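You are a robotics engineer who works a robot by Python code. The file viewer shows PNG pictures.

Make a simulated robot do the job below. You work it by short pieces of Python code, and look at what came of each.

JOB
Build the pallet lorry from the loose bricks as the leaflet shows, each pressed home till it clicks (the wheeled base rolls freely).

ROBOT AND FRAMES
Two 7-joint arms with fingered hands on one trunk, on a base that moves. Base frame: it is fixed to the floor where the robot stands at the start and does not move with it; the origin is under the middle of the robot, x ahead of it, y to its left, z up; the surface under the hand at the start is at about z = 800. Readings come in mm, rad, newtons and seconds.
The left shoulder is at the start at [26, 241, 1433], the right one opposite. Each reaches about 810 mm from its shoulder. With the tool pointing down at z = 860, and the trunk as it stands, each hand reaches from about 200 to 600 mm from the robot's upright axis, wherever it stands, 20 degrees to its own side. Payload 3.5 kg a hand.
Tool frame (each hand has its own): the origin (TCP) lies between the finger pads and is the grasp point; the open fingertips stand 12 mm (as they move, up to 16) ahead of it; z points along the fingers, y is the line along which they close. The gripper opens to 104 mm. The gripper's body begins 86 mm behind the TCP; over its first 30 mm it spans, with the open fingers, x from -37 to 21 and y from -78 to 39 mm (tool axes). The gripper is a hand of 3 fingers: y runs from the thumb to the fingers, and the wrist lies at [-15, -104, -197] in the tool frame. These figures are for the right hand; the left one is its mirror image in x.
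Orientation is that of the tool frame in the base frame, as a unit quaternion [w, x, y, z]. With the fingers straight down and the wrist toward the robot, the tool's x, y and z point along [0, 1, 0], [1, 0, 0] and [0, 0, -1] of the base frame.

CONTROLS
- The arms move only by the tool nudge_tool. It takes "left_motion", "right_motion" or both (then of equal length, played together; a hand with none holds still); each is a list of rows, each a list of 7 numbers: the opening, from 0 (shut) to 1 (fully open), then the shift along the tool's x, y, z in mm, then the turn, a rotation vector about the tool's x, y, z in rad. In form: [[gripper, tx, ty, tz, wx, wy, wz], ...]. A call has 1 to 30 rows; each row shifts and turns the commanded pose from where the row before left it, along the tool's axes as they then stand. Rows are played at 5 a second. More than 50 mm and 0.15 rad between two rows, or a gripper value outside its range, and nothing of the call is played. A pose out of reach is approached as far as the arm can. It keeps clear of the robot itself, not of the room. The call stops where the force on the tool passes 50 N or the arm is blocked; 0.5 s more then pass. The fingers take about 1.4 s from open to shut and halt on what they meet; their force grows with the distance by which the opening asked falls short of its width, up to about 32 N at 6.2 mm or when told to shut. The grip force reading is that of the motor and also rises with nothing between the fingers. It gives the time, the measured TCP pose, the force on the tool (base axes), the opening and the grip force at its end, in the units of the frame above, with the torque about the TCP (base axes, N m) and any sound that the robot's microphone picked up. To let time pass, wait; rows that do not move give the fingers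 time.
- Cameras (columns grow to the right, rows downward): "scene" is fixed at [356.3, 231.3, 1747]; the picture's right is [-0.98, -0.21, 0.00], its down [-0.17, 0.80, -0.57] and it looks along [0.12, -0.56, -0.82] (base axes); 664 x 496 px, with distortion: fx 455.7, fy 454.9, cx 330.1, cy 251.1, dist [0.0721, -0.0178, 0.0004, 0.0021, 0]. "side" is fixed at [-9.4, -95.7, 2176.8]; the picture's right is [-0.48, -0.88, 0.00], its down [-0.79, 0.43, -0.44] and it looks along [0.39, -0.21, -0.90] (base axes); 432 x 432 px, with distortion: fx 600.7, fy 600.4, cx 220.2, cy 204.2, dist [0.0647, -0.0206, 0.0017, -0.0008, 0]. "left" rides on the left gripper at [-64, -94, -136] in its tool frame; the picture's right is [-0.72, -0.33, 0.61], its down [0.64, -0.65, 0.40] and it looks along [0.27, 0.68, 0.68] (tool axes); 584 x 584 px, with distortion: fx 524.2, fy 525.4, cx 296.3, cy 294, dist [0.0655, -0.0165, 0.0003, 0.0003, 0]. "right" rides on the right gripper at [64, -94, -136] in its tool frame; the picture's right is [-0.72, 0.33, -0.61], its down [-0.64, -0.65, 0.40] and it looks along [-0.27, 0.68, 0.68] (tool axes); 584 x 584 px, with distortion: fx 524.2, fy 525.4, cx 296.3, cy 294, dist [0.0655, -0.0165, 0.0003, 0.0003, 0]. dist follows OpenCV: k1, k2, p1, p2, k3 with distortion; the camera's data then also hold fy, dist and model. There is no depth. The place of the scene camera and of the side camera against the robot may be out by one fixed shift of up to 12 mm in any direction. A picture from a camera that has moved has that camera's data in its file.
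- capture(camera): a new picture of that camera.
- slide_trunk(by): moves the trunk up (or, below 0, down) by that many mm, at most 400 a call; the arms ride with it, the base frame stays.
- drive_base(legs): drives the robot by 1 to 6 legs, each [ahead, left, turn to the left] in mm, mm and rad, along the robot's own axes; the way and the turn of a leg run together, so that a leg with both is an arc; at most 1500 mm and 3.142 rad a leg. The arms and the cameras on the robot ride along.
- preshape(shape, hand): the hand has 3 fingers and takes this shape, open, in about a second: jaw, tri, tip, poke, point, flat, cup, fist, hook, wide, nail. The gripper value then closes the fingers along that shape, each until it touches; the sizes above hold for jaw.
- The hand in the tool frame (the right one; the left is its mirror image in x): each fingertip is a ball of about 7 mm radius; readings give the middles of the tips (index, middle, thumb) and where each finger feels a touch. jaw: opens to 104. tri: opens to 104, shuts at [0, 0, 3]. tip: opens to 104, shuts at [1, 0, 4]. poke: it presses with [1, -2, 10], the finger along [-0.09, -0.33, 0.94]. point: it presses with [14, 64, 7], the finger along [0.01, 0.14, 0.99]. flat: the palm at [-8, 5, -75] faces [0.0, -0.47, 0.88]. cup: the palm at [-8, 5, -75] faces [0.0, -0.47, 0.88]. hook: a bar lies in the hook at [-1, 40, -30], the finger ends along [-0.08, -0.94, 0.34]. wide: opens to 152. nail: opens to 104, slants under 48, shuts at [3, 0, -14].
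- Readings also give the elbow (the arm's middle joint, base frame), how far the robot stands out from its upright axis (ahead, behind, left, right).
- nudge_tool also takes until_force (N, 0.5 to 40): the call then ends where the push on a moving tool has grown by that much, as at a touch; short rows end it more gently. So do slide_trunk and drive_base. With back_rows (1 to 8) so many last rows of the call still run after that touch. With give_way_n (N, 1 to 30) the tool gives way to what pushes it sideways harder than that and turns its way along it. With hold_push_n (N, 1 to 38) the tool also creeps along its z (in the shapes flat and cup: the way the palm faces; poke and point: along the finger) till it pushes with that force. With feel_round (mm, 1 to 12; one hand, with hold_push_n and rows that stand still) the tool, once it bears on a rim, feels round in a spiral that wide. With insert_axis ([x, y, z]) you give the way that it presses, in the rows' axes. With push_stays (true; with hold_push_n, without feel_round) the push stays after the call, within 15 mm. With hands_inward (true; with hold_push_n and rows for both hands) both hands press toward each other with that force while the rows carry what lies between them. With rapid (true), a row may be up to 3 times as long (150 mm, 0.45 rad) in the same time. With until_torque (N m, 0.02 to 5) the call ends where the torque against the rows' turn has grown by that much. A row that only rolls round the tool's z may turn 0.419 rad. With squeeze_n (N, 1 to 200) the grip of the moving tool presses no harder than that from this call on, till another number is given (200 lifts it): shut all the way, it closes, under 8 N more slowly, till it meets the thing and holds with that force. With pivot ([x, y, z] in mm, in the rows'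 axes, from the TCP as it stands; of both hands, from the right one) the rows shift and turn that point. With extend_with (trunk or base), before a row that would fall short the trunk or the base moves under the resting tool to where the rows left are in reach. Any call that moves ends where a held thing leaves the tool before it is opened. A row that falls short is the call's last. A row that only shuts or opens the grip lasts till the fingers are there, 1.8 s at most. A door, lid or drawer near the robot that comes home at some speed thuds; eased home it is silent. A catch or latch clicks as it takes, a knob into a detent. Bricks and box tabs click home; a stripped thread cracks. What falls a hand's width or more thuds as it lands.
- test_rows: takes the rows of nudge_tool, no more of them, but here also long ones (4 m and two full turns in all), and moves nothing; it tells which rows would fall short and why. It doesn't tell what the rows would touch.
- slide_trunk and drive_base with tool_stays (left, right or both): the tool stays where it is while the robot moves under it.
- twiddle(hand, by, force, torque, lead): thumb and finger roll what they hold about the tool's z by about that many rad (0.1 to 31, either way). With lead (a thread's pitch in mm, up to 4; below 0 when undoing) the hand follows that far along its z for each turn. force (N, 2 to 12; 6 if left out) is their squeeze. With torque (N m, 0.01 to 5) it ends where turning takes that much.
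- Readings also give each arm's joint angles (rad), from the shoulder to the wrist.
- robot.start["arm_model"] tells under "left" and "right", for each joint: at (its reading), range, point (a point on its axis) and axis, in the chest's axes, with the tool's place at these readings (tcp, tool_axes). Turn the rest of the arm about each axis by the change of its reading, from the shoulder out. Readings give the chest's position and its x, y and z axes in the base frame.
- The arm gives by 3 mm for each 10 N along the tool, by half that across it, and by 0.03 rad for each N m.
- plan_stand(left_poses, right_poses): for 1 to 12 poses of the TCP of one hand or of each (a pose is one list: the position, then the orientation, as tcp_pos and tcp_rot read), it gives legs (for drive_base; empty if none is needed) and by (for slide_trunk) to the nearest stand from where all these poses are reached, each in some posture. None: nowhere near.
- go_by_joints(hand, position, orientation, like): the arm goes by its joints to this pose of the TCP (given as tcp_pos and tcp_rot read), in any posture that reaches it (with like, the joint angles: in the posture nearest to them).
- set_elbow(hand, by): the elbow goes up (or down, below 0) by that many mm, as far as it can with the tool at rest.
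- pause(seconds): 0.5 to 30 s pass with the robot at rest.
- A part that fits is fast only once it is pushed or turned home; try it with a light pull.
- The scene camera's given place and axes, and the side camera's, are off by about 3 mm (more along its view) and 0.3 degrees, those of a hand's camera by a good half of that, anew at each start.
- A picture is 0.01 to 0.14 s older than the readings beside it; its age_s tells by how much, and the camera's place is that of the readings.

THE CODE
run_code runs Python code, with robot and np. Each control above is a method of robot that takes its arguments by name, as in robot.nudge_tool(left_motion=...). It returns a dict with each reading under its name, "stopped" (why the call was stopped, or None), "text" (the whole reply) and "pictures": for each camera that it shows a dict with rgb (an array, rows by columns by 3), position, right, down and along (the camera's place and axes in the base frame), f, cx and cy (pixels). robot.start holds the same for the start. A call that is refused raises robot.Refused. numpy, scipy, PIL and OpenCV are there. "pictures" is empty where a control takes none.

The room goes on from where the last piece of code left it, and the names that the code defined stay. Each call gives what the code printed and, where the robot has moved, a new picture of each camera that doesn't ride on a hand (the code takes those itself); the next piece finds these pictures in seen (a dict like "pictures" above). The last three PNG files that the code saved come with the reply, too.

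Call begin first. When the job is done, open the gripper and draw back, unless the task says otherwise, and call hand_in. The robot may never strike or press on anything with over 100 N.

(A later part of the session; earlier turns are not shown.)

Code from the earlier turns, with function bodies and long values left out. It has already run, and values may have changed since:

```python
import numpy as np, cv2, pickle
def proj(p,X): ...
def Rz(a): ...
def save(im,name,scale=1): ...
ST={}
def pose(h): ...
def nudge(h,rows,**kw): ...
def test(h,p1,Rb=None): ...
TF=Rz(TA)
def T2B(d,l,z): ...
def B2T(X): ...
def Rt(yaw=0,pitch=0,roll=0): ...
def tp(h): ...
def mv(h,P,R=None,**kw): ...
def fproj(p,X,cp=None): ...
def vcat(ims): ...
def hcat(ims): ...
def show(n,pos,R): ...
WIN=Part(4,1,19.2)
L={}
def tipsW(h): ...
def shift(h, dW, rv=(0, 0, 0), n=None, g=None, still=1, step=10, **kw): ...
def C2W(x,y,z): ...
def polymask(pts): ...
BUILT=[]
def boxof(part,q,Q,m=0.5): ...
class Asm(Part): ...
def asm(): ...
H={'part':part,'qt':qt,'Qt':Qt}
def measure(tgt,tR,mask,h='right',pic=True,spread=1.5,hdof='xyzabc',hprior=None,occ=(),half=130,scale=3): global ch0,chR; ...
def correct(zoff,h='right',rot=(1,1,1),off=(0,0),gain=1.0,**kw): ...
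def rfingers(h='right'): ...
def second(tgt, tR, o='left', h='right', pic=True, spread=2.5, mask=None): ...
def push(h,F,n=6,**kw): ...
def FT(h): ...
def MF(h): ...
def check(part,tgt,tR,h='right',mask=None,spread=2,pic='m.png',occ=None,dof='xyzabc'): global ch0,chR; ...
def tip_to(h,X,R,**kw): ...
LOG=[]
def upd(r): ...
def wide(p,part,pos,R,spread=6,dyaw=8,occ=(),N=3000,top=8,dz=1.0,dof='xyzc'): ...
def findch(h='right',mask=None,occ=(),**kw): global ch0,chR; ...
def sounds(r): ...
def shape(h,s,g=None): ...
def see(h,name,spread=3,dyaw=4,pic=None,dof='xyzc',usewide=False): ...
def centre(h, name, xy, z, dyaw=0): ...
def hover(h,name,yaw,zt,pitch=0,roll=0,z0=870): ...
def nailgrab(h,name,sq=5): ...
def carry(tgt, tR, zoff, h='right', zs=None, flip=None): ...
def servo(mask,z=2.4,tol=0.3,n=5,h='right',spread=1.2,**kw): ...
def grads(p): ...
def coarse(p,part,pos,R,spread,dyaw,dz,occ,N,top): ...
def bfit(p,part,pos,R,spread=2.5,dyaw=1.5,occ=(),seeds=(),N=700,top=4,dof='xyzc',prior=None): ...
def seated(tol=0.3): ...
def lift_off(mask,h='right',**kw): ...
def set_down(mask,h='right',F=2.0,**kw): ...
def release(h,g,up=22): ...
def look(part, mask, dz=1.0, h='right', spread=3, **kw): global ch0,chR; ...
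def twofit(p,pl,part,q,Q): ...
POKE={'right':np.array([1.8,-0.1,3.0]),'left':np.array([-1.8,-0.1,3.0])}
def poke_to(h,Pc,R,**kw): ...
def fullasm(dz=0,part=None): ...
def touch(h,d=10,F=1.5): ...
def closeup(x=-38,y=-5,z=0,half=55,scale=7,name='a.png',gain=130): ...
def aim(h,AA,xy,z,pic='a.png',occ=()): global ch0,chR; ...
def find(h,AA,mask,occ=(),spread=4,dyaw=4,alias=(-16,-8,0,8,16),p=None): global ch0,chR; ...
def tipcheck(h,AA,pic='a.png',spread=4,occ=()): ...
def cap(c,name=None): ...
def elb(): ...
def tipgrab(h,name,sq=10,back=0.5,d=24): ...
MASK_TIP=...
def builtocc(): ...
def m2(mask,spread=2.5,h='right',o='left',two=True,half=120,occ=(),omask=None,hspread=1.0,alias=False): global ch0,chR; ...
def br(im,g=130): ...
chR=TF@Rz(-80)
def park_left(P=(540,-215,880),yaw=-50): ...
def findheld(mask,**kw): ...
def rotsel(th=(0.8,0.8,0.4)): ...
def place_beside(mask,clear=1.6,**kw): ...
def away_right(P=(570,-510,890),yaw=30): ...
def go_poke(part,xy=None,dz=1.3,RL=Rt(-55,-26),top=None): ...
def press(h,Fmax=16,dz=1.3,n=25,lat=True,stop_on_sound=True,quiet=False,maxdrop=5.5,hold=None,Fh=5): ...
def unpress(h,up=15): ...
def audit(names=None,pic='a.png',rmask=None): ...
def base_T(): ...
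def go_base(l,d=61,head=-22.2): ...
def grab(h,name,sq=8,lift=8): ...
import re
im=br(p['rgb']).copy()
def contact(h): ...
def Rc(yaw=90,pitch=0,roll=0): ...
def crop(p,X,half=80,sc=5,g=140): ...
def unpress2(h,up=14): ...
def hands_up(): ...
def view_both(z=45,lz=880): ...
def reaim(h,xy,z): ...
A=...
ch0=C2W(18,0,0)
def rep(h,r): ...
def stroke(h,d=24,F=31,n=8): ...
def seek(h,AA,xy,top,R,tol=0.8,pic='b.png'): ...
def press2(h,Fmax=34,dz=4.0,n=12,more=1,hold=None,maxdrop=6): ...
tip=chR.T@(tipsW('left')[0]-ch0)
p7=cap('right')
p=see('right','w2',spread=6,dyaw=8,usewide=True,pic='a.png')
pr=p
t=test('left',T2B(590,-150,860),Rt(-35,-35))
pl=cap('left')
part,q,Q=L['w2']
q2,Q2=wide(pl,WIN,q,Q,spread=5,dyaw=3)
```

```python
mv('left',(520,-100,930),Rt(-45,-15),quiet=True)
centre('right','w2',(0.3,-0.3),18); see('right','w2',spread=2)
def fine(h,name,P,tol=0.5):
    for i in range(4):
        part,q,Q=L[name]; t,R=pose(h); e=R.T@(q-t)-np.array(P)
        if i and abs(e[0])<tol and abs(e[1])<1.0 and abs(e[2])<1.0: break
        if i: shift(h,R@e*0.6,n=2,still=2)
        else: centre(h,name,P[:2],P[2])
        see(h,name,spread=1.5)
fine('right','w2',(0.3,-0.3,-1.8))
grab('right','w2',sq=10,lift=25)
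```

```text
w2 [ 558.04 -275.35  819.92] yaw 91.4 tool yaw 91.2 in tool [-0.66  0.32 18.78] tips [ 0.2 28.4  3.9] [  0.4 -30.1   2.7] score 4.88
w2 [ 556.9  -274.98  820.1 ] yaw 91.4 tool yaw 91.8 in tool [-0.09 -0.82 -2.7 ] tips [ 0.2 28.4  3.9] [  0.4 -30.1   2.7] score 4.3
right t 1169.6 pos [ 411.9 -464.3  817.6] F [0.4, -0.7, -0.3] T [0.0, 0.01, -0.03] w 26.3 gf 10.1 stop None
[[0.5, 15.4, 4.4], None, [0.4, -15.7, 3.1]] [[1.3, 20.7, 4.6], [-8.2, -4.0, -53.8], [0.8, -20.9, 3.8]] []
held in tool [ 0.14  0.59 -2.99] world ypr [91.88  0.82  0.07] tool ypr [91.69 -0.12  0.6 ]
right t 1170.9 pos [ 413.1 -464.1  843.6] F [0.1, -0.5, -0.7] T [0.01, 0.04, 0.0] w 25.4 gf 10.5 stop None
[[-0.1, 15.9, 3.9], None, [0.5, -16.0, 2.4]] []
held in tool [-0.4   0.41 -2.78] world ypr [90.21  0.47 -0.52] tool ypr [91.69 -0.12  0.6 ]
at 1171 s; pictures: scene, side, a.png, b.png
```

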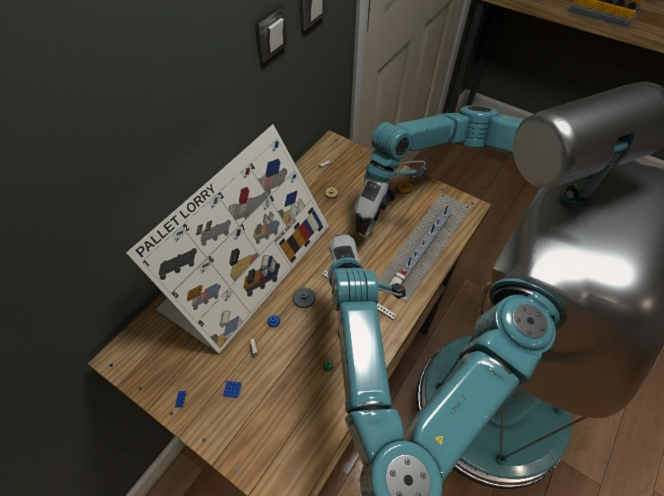

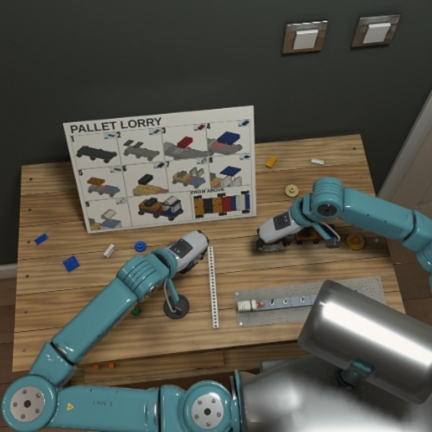

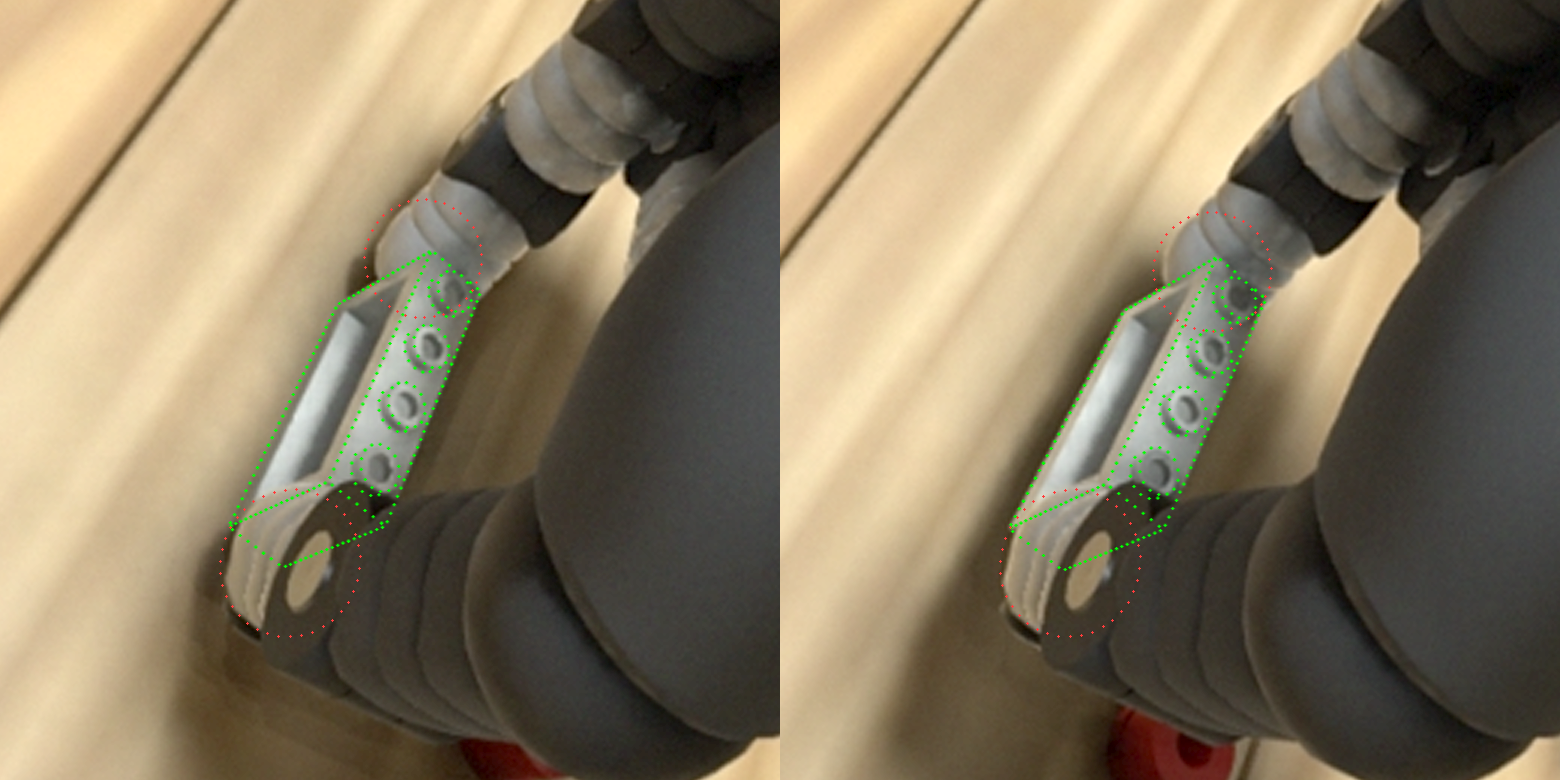

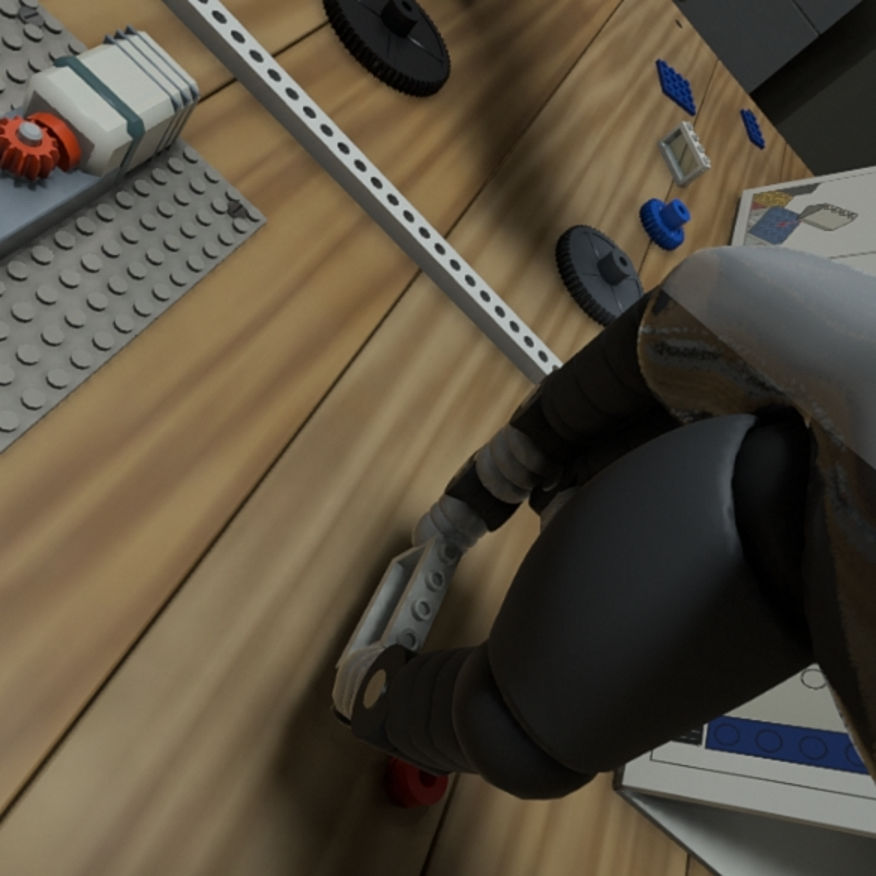

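```python
tgt=np.array([20,0,28.8]); tR=Rz(90); M=MASK_TIP
carry(tgt,tR,35,zs=885); elb()
mv('left',(570,-270,885),Rt(-55,-25),quiet=True); H.pop('lrel',None)
pr=cap('right'); pr['mask']=M; t,R=pose('right')
q,Q=bfit(pr,WIN,t+R@H['qt'],R@H['Qt'],spread=1,dyaw=1,dof='xyzabc',N=200,top=2); H['qt'],H['Qt']=R.T@(q-t),R.T@Q; print(H['qt'])
pl=cap('left'); pl['occ']=rfingers('right')
q2,Q2=wide(pl,WIN,q,Q,spread=4,dyaw=2,dz=4); show('w2 left',q2,Q2); show('w2 right',q,Q)
def winov(p,q,Q,half,sc,e=(14.3,-16,-3.2)):
    c=proj(p,q-[0,0,10]); im=crop(p,q-[0,0,10],half,sc,150); o=im.copy(); u0=c.astype(int)-half
    def ln(a,b,col):
        A_=(proj(p,q+Q@np.array(a))-u0+0.5)*sc; B_=(proj(p,q+Q@np.array(b))-u0+0.5)*sc
        cv2.line(o,tuple(np.round(A_).astype(int)),tuple(np.round(B_).astype(int)),col,1)
    for y,col in ((3.9,(255,0,0)),(0,(0,255,0)),(-3.9,(0,0,255))):
        pts=[(-e[0],y,e[1]),(e[0],y,e[1]),(e[0],y,e[2]),(-e[0],y,e[2])]
        for i in range(4): ln(pts[i],pts[(i+1)%4],col)
    return hcat([im,o])
save(vcat([winov(pl,q2,Q2,45,8),winov(pr,q,Q,60,6)]),'a.png')
im=br(p7['rgb']); save(hcat([cv2.resize(im[245:335,195:285],None,fx=8,fy=8,interpolation=cv2.INTER_CUBIC),cv2.resize(im[240:330,0:90],None,fx=8,fy=8,interpolation=cv2.INTER_CUBIC)]),'b.png')
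```

```text
hand ypr [-1.43 -0.61  1.11]
right t 1176.4 pos [ 394.8 -600.5  877.7] F [-0.3, -0.5, -0.2] T [-0.01, -0.01, 0.04] w 24.9 gf 9.8 stop None
elbows [ 227.35  216.23 1058.3 ] [ 450.95 -690.28  991.  ]
[-2.41  0.18  0.53]
  wide [4.57 4.57 4.57 4.57 4.57 4.56 4.56 4.56]
w2 left T [ 593.98 -412.1   879.98] ypr [0.56 0.27 0.83]
w2 right T [ 593.22 -408.73  878.33] ypr [0.43 0.27 0.83]
at 1178 s; pictures: scene, side, a.png, b.png
```

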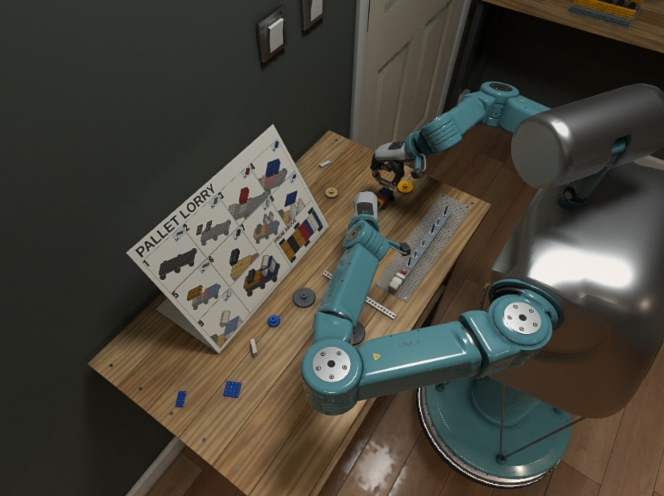

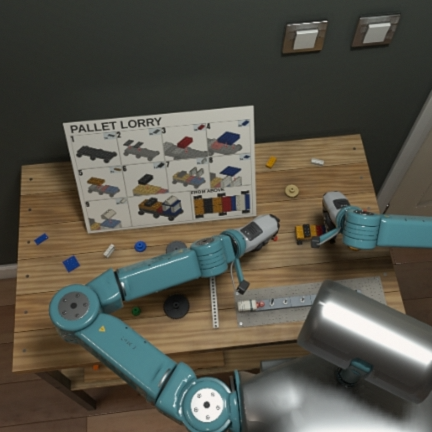

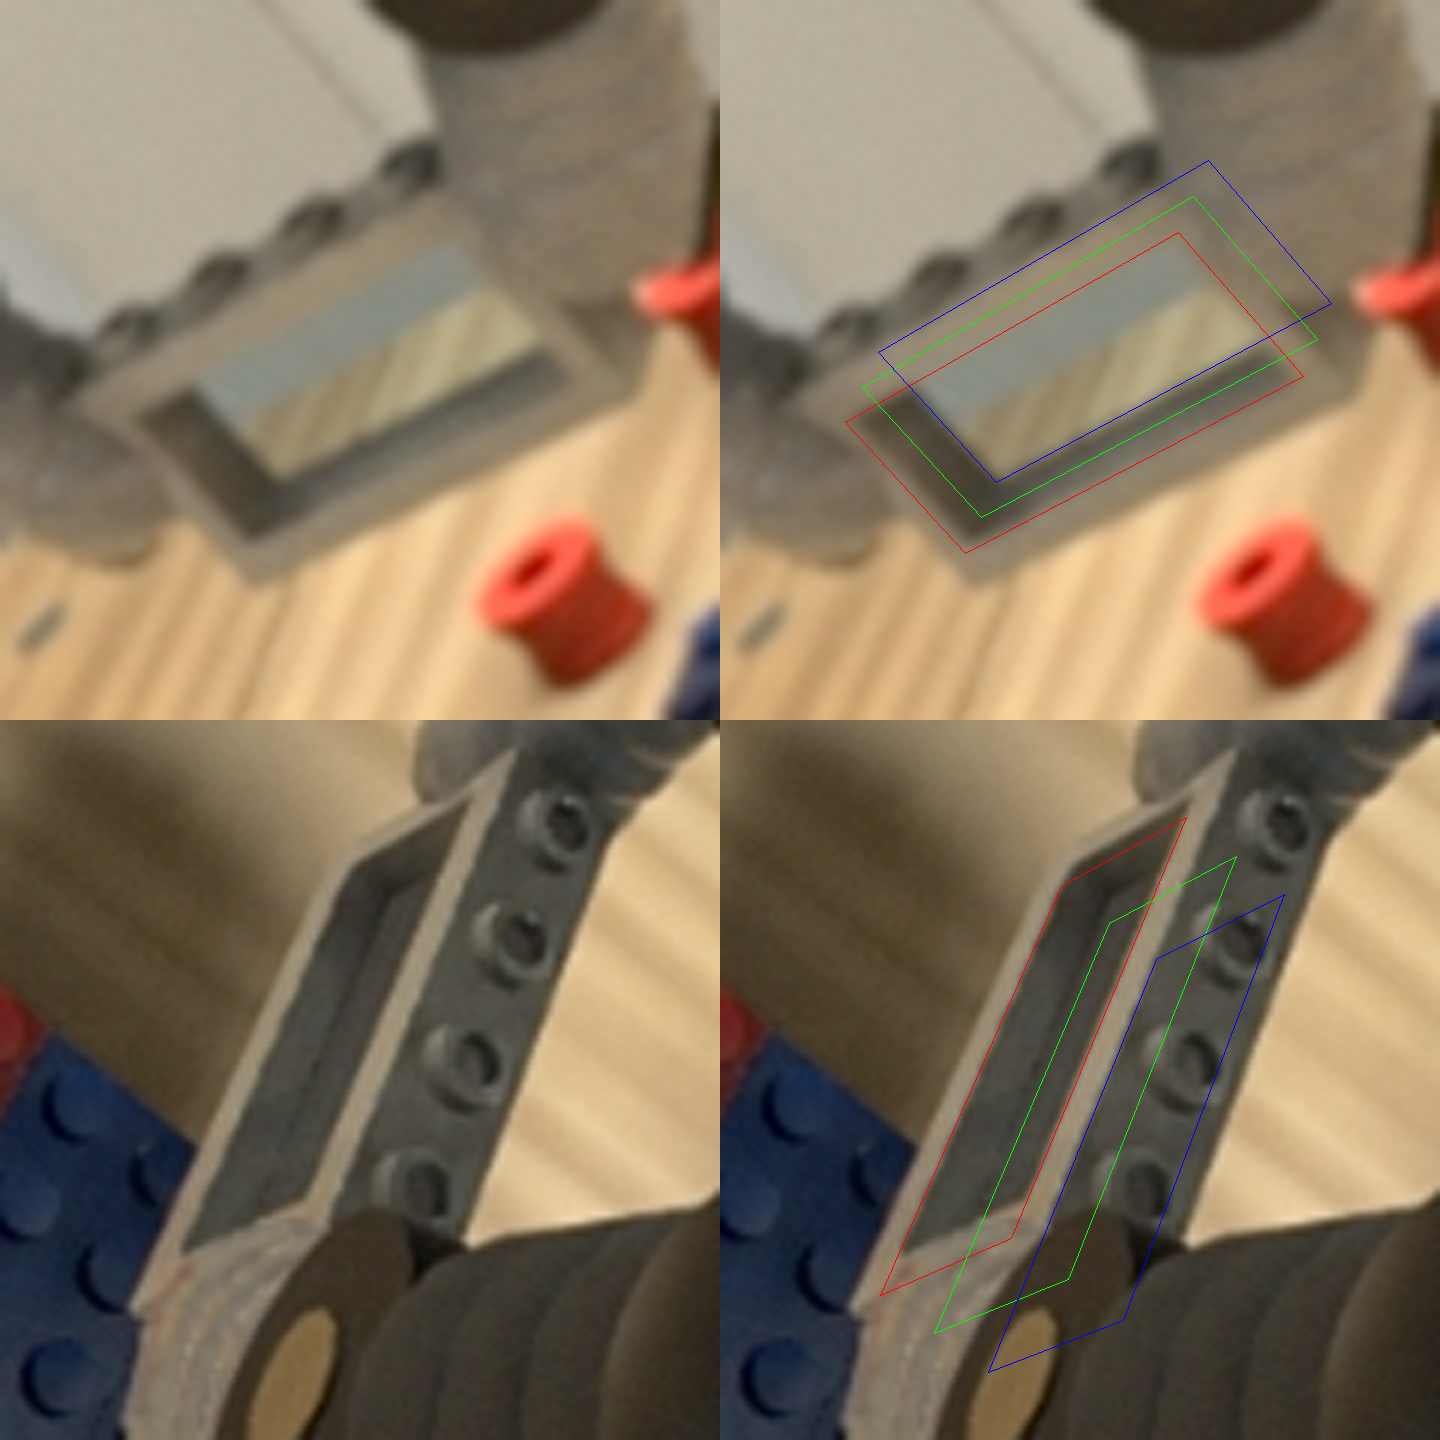

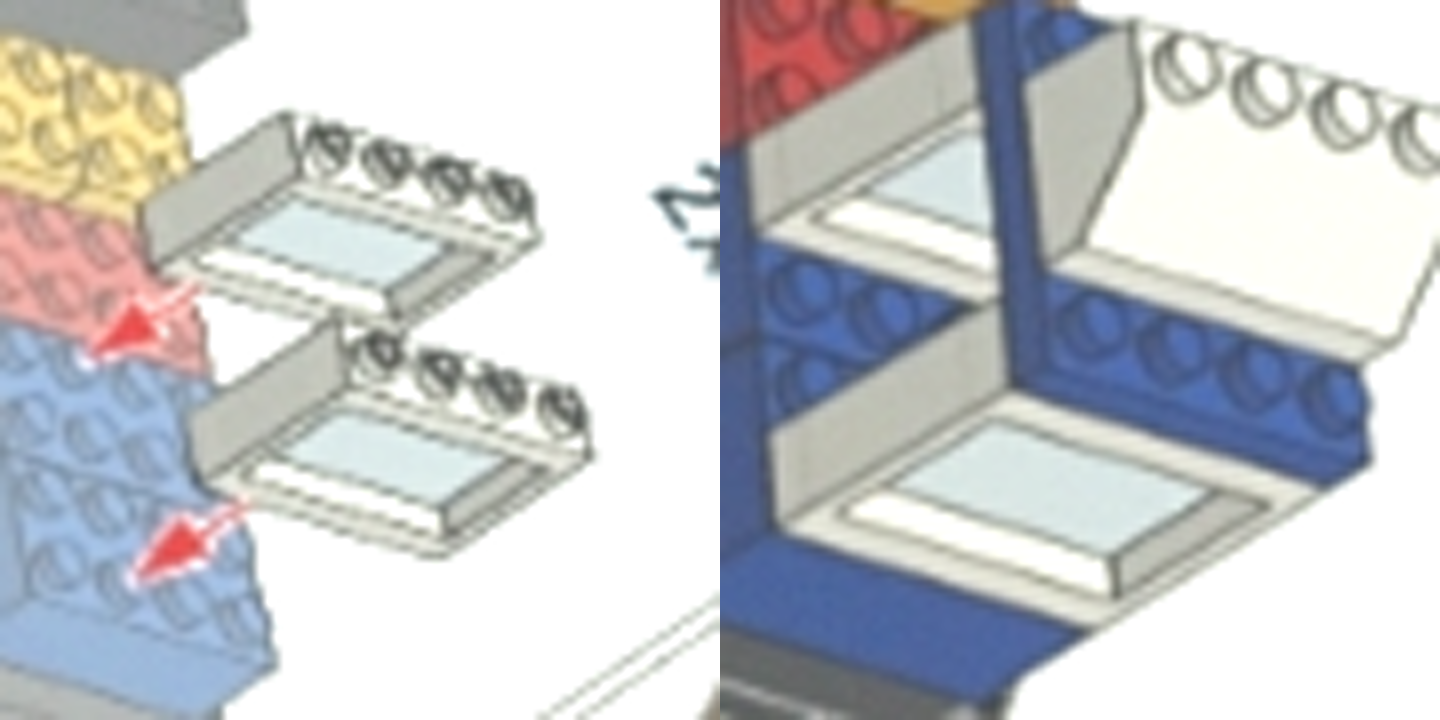

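```python
for s in LOG[-7:]: print(re.findall(r'^t: (.*)',s,re.M),re.findall(r'right_(?:touch|fingertips|grip_width|grip_force): (.*)',s))
carry(tgt,tR,7); print(ST['right_touch'])
mv('left',(550,-265,890),Rt(-50,-10),quiet=True)
findheld(M); m2(M,hspread=1.5)
```

```text
['1167.8'] ['42.6', '0.0', '[[0.2, 28.4, 3.9], [-8.0, -3.9, -47.1], [0.4, -30.1, 2.7]]']
['1169.6'] ['26.3', '10.1', '[[1.3, 20.7, 4.6], [-8.2, -4.0, -53.8], [0.8, -20.9, 3.8]]', '[[0.5, 15.4, 4.4], -, [0.4, -15.7, 3.1]]']
['1170.9'] ['25.4', '10.5', '[[-0.2, 19.5, 3.9], [-8.8, -3.3, -58.3], [0.8, -20.9, 3.8]]', '[[-0.1, 15.9, 3.9], -, [0.5, -16.0, 2.4]]']
['1172.1'] ['25.2', '9.7', '[[-0.2, 19.5, 3.9], [-8.8, -3.3, -58.3], [0.8, -20.9, 3.8]]', '[[0.3, 16.1, 4.4], -, [-0.5, -17.0, 3.0]]']
['1175.8'] ['24.9', '10.1', '[[-0.2, 19.5, 3.9], [-8.8, -3.3, -58.3], [-0.9, -20.7, 2.9]]', '[[0.2, 15.9, 4.6], -, [-1.2, -15.9, 3.7]]']
['1176.4'] ['24.9', '9.8', '[[-0.2, 19.5, 3.9], [-8.8, -3.3, -58.3], [-0.9, -20.7, 2.9]]', '[[0.5, 16.0, 3.7], -, [-0.6, -16.0, 3.0]]']
['1177.9'] ['24.9', '9.8', '[[0.7, 20.1, 4.4], [-8.8, -3.3, -58.3], [-0.9, -22.3, 2.9]]', '[[0.4, 15.1, 4.3], -, [-1.1, -16.3, 2.4]]']
hand ypr [-4.63 -1.09  0.17]
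right t 1179.8 pos [ 393.2 -597.3  852.9] F [0.6, -0.8, 0.0] T [0.05, 0.0, 0.01] w 25.1 gf 9.7 stop None
[[-0.3, 14.7, 3.2], None, [0.1, -16.9, 2.7]]
  find [(-16, 2.73), (-8, 2.67), (0, 4.29), (8, 2.71), (16, 2.54)]
chassis T [ 591.68 -386.94  817.49] ypr [-92.75   0.     0.  ]
ERR [-0.37  0.69  6.95] rot [ 0.44 -0.66 -2.3 ] | in tool [-1.8   1.78 -0.08] | chassis [ 591.69 -386.94  817.47] -92.77 sc 4.2 4.2
ERR2 [-1.88 -1.47  9.98] rot [ 0.21 -1.2  -2.52] off [ 1.14 -3.19  0.56] sc 3.8 3.9
at 1181 s; pictures: scene, side, m.png
```

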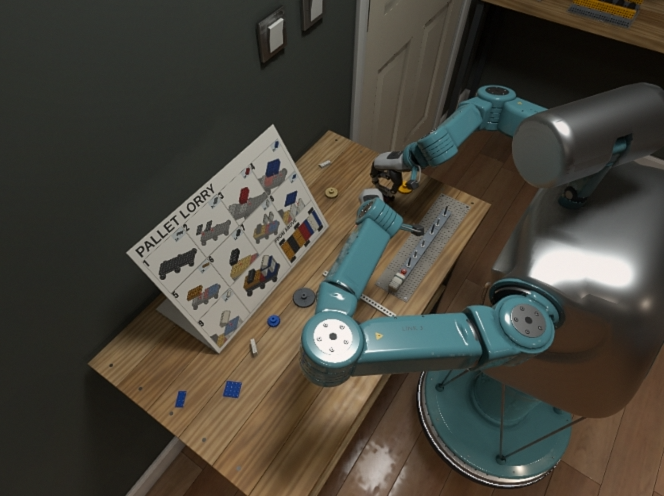

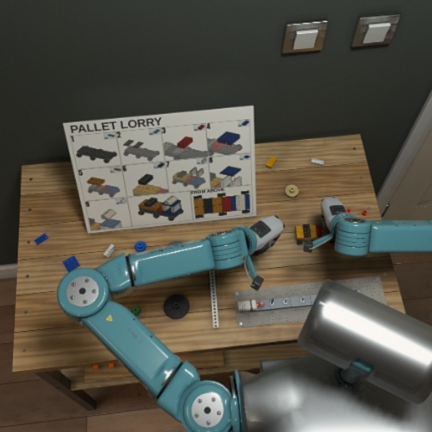

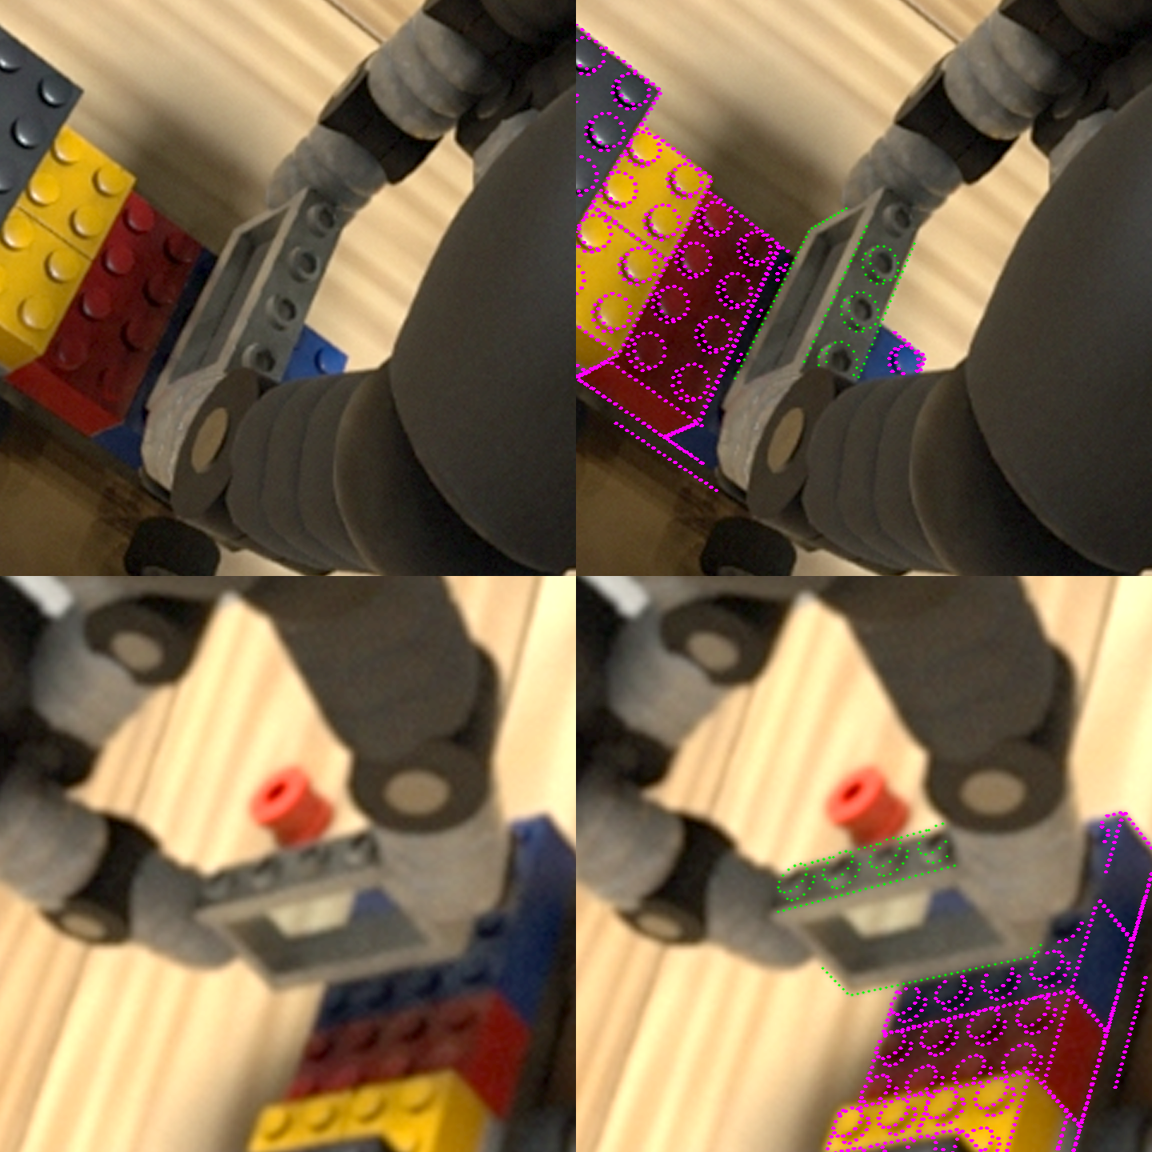

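```python
def winmask(part=WIN,vmax=424):
    t,R=pose('right'); p=H['p']; q,Q=H['q'],H['Q']
    C=np.array([[x,y,z] for x in(-part.a,part.a) for y in(-part.b,part.b) for z in(0,-part.h)])@Q.T+q
    m=np.zeros((584,584),np.uint8); cv2.fillConvexPoly(m,cv2.convexHull(np.round(fproj(p,C)).astype(np.int32)),1)
    m=cv2.dilate(m,np.ones((11,11)))>0; m[vmax:]=False
    return MASK_TIP&~m
M=MASK_WIN=winmask()
m2(M,hspread=1.0)
correct(4.5); m2(M,hspread=0.7)
```

```text
ERR [-1.05 -0.21  8.27] rot [ 0.33 -0.93 -2.37] | in tool [-1.16  0.85 -1.46] | chassis [ 591.67 -386.94  817.51] -92.76 sc 4.1 4.3
ERR2 [-1.85 -1.41  9.91] rot [ 0.3  -1.13 -2.56] off [ 1.11 -3.11  0.62] sc 3.7 3.8
ERR [0.46 1.45 3.21] rot [ 0.22  0.16 -0.06] | in tool [-1.03  0.66 -1.71] | chassis [ 593.38 -387.19  816.18] -92.89 sc 4.1 4.3
ERR2 [-0.23  0.32  4.78] rot [-0.07 -0.07 -0.27] off [-0.83 -2.27  1.96] sc 3.8 3.9
at 1182 s; pictures: scene, side, m.png
```

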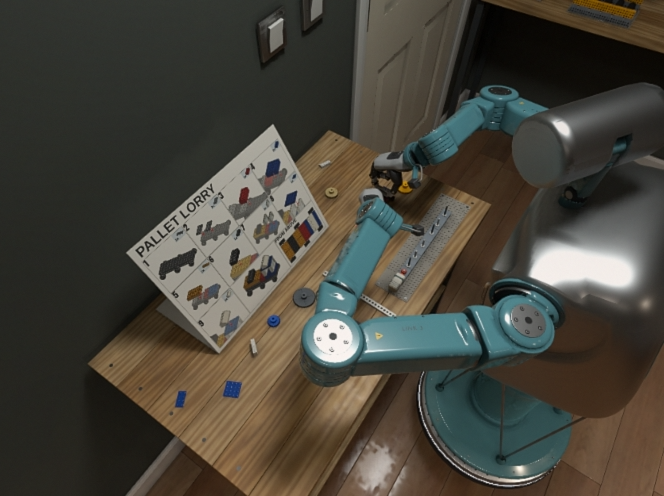

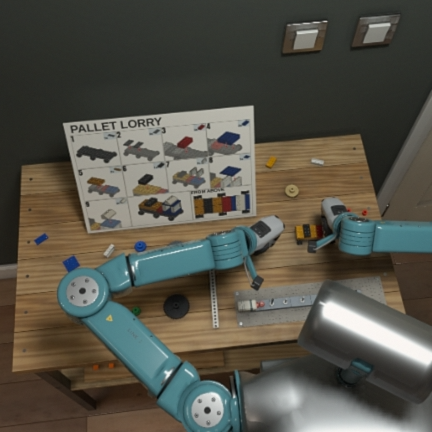

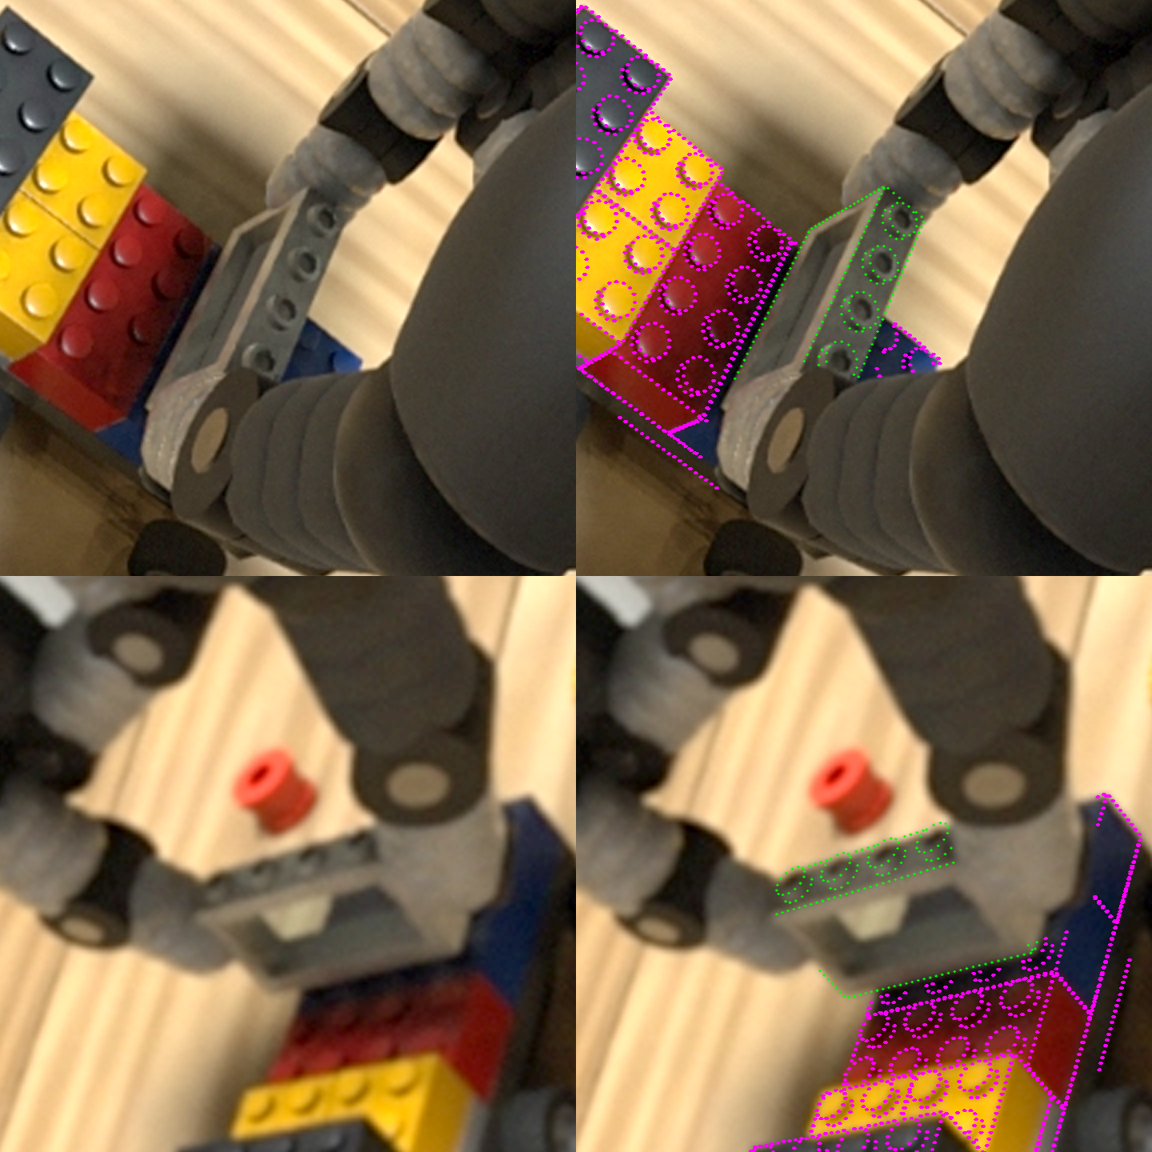

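```python
H['rv'][:]=0
correct(2.7); m2(M,hspread=0.7); H['rv'][:]=0
if np.abs(H['e'][:2]).max()>0.55: correct(2.7,gain=0.6); m2(M,hspread=0.7); H['rv'][:]=0
H['e'][:2]*=0.6
set_down(M,F=2.5,hspread=0.7); print('seated',seated(0.35),ST['right_touch'])
```

```text
ERR [0.86 0.51 0.63] rot [ 0.38 -0.03  0.01] | in tool [-0.94  0.52 -1.93] | chassis [ 592.54 -388.49  816.59] -92.89 sc 3.8 4.3
ERR2 [ 0.2  -0.58  2.12] rot [ 0.21 -0.3  -0.13] off [ 0.49 -1.37  1.45] sc 3.9 3.7
ERR [1.23 0.86 1.23] rot [0.37 0.1  0.01] | in tool [-1.08  0.74 -1.63] | chassis [ 592.44 -387.49  816.29] -92.91 sc 3.9 4.2
ERR2 [ 0.47 -0.41  2.94] rot [ 0.26 -0.19 -0.14] off [ 0.13 -2.23  1.84] sc 3.8 3.7
down [-0.11  0.22  1.02] []
down [ 0.03 -0.19  1.92] []
ERR [0.46 0.9  0.12] rot [ 0.11 -0.4   0.21] | in tool [-1.3   0.6  -2.53] | chassis [ 592.54 -387.59  817.39] -92.15 sc 3.7 4.3
ERR2 [-0.32 -0.35  1.85] rot [-0.18 -0.67  0.01] off [ 0.2  -2.59  0.6 ] sc 3.8 3.7
seated False [[0.9, 14.8, 4.4], None, [-0.6, -16.4, 3.1]]
at 1185 s; pictures: scene, side, m.png
```

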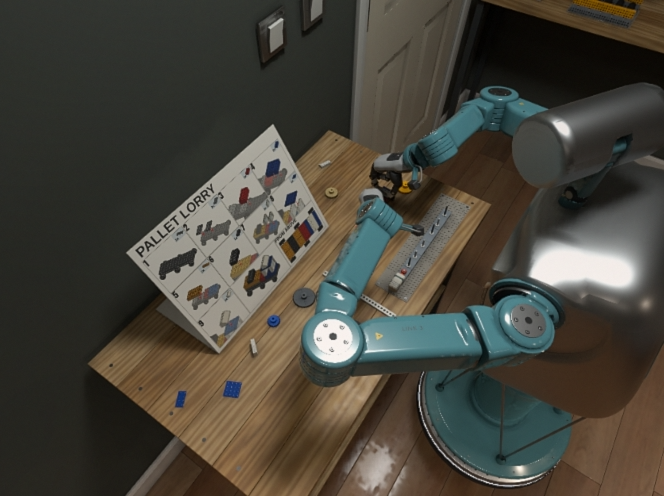

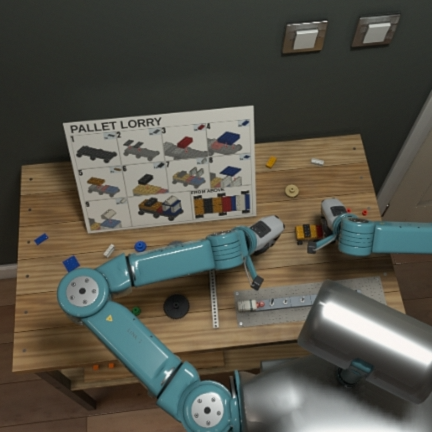

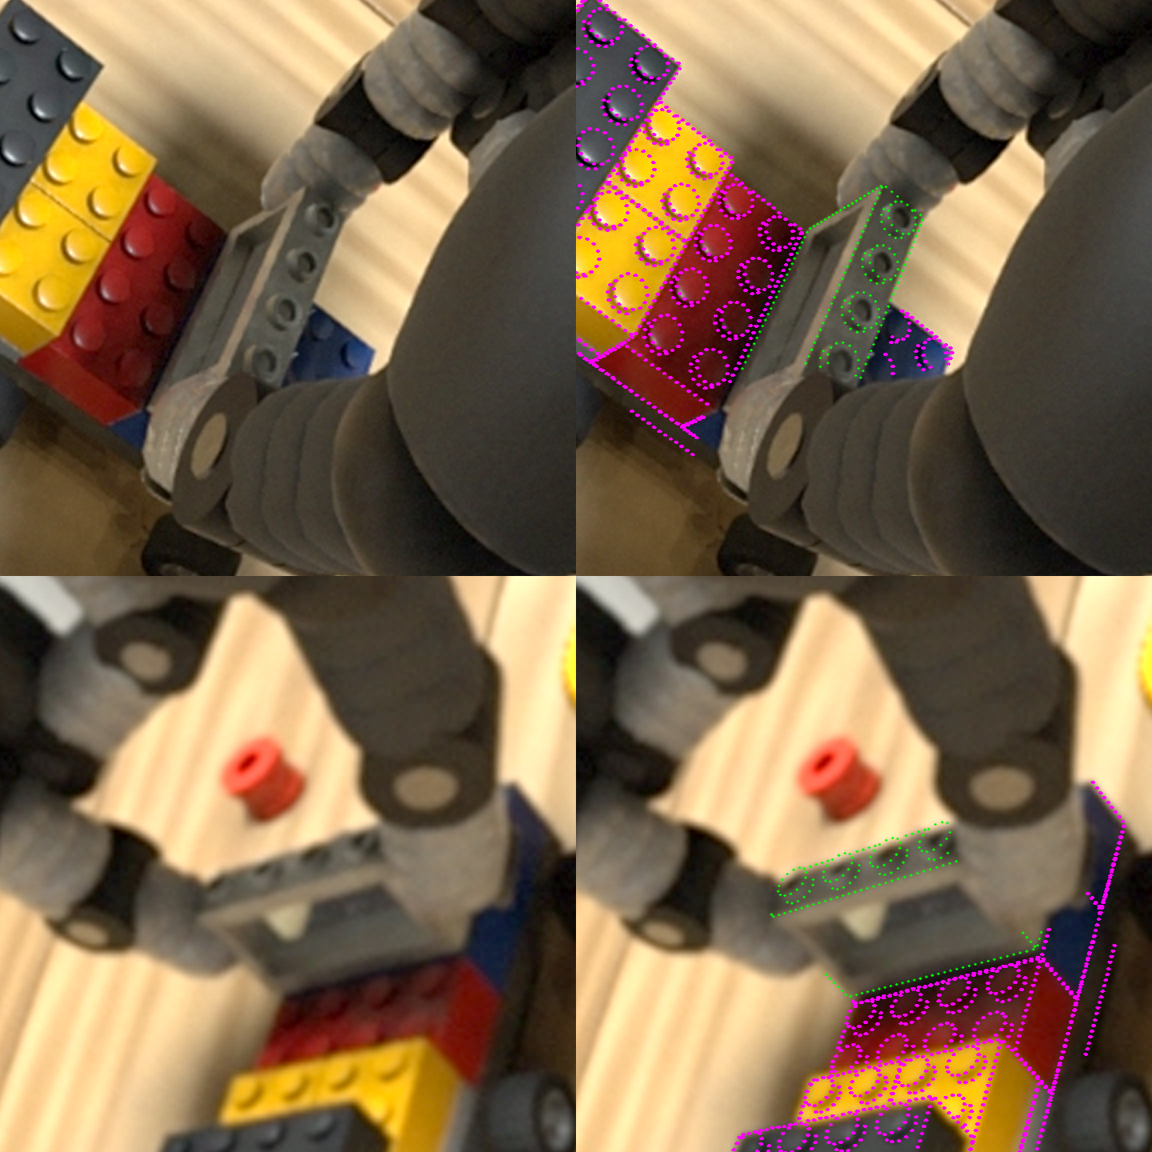

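```python
def gpress(h='right',Fmax=19,dz=2.2,sq=24,hold=None,maxdrop=4.0,n=10):
    r=nudge(h,[[0,0,0,0,0,0,0]]*3,squeeze_n=sq); heard=sounds(r); z0=tp(h)[2]; F=MF(h); print('start',F,ST[h+'_grip_force'],ST[h+'_touch'],heard)
    for i in range(n):
        Fc=chR.T@TF@F
        step=min(dz,max(1.0,(Fmax+1-F[2])/1.6))
        d=chR@np.array([0,np.clip(Fc[1]/6,-.6,.6) if abs(Fc[1])>1.2 else 0,-step])
        r=shift(h,d,n=2,still=2); F=MF(h); s=sounds(r); heard+=s
        print(' t',ST['t'],'F',chR.T@TF@F,'tcp',chR.T@(pose(h)[0]-ch0),'gf',ST[h+'_grip_force'],'tips',ST[h+'_fingertips'][0],ST[h+'_fingertips'][2],s,r['stopped'] or '',MF(hold) if hold else '')
        if s or r['stopped'] or F[2]>Fmax: break
        if tp(h)[2]<z0-maxdrop: print('SLIP'); break
    return heard
hd=gpress()
F=MF('right'); shift('right',[0,0,max(F[2]-3,0)/1.7],step=3,still=2); print(MF('right'),sounds({'text':LOG[-1]}))
m2(M,hspread=1.5)
```

```text
start [-0.09 -0.05  2.25] 23.8 [[0.1, 15.1, 3.1], None, [-2.4, -16.7, 3.1]] []
 t 1187.4 F [-0.22 -0.85  5.93] tcp [19.7  0.5 25.2] gf 24.2 tips [3.8, 19.4, 3.5] [2.3, -20.7, 2.7] []  
 t 1188.3 F [-0.2  -1.81  9.52] tcp [19.88  0.36 24.8 ] gf 23.7 tips [6.2, 19.2, 3.5] [2.3, -20.7, 2.7] []  
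 t 1189.5 F [ 0.4  -0.55 10.  ] tcp [18.34  0.11 25.  ] gf 24.3 tips [6.0, 19.3, 4.4] [3.5, -20.7, 3.5] []  
 t 1190.4 F [-0.18 -1.4  13.53] tcp [17.35  2.07 24.6 ] gf 23.8 tips [5.0, 19.4, 3.5] [3.0, -20.4, 3.3] ['heard: click']  
[-0.1   0.21  3.63] []
ERR [ 4.37 -0.58  0.67] rot [ 0.26 -1.73  0.02] | in tool [-1.92 -0.97 -4.86] | chassis [ 592.15 -384.63  816.54] -91.23 sc 2.5 3.1
ERR2 [ 4.68 -0.48  0.07] rot [ 2.12 -1.62  0.95] off [0.61 0.57 1.86] sc 3.7 2.8
at 1192 s; pictures: scene, side, m.png
```

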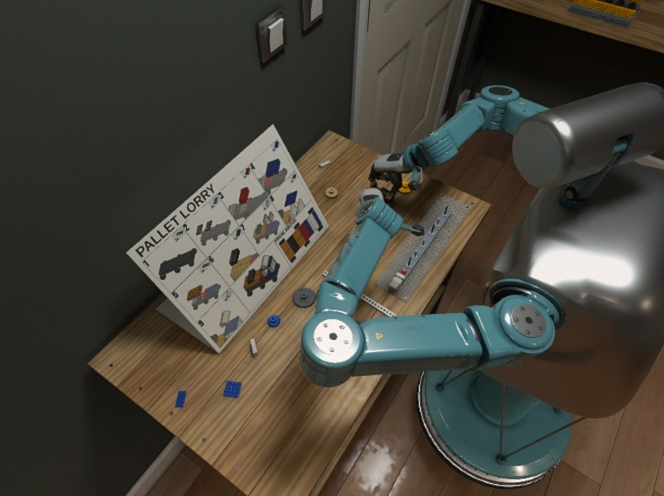

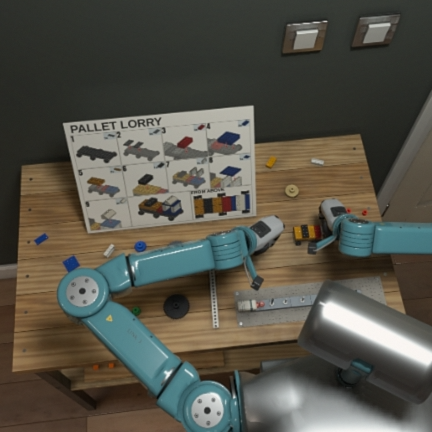

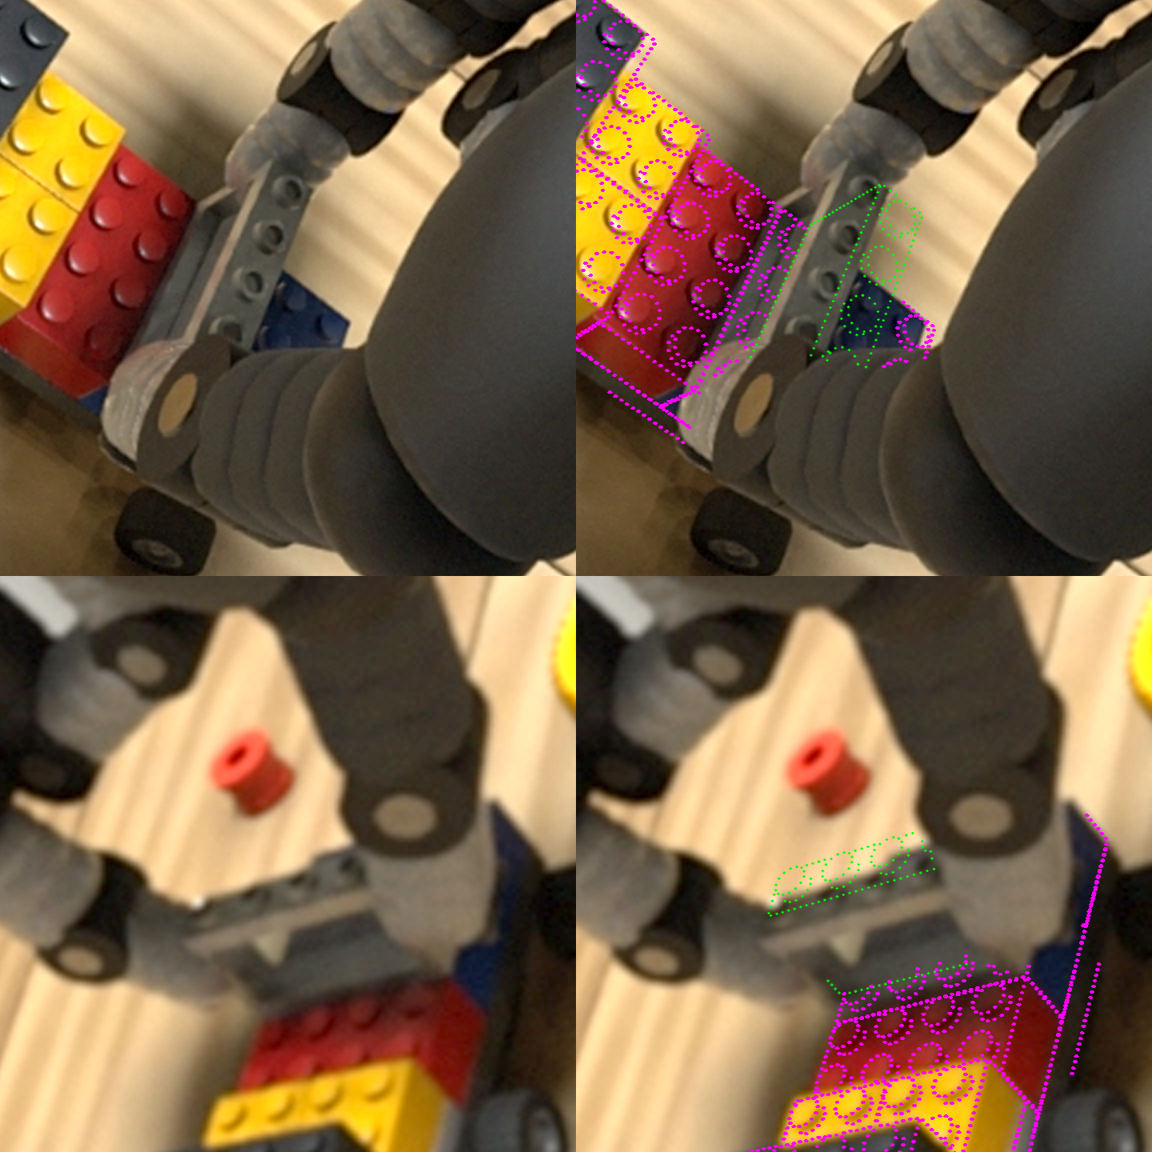

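```python
release('right',0.43,up=28)
BUILT.append(('win1',WIN,tgt.copy(),tR.copy())); A=asm()
shift('right',[0,0,15],step=10)
shape('right','poke'); poke_to('right',(75,-15,60),Rt(50,-25),quiet=True)
mv('left',(555,-285,895),Rt(-55,-25),quiet=True)
audit(['or1','or2','black','red','blue1','blue2','win1'])
```

```text
eased [ 0.41 -0.2   2.4 ]
[] None
[]
  find [(-16, 3.14), (-8, 4.67), (0, 4.67), (8, 3.17), (16, 3.01)]
chassis T [ 591.98 -381.98  815.48] ypr [-91.97   0.     0.  ]
red [-0.07  0.08  0.01] [ 0.25 -0.28  0.25]
blue1 [-0.11  0.16 -0.22] [-0.09 -0.9  -0.65]
blue2 [ 0.07 -0.12  0.09] [-0.11 -1.05  0.06]
or1 [ 0.05  0.09 -0.01] [-0.76 -0.09 -0.26]
or2 [ 0.06  0.07 -0.03] [-0.01 -0.09 -0.06]
black [-0.15  0.33 -0.15] [-0.52 -0.57  0.12]
win1 [-0.02  0.08 -0.02] [0.04 0.13 0.01]
at 1202 s; pictures: scene, side, a.png
```

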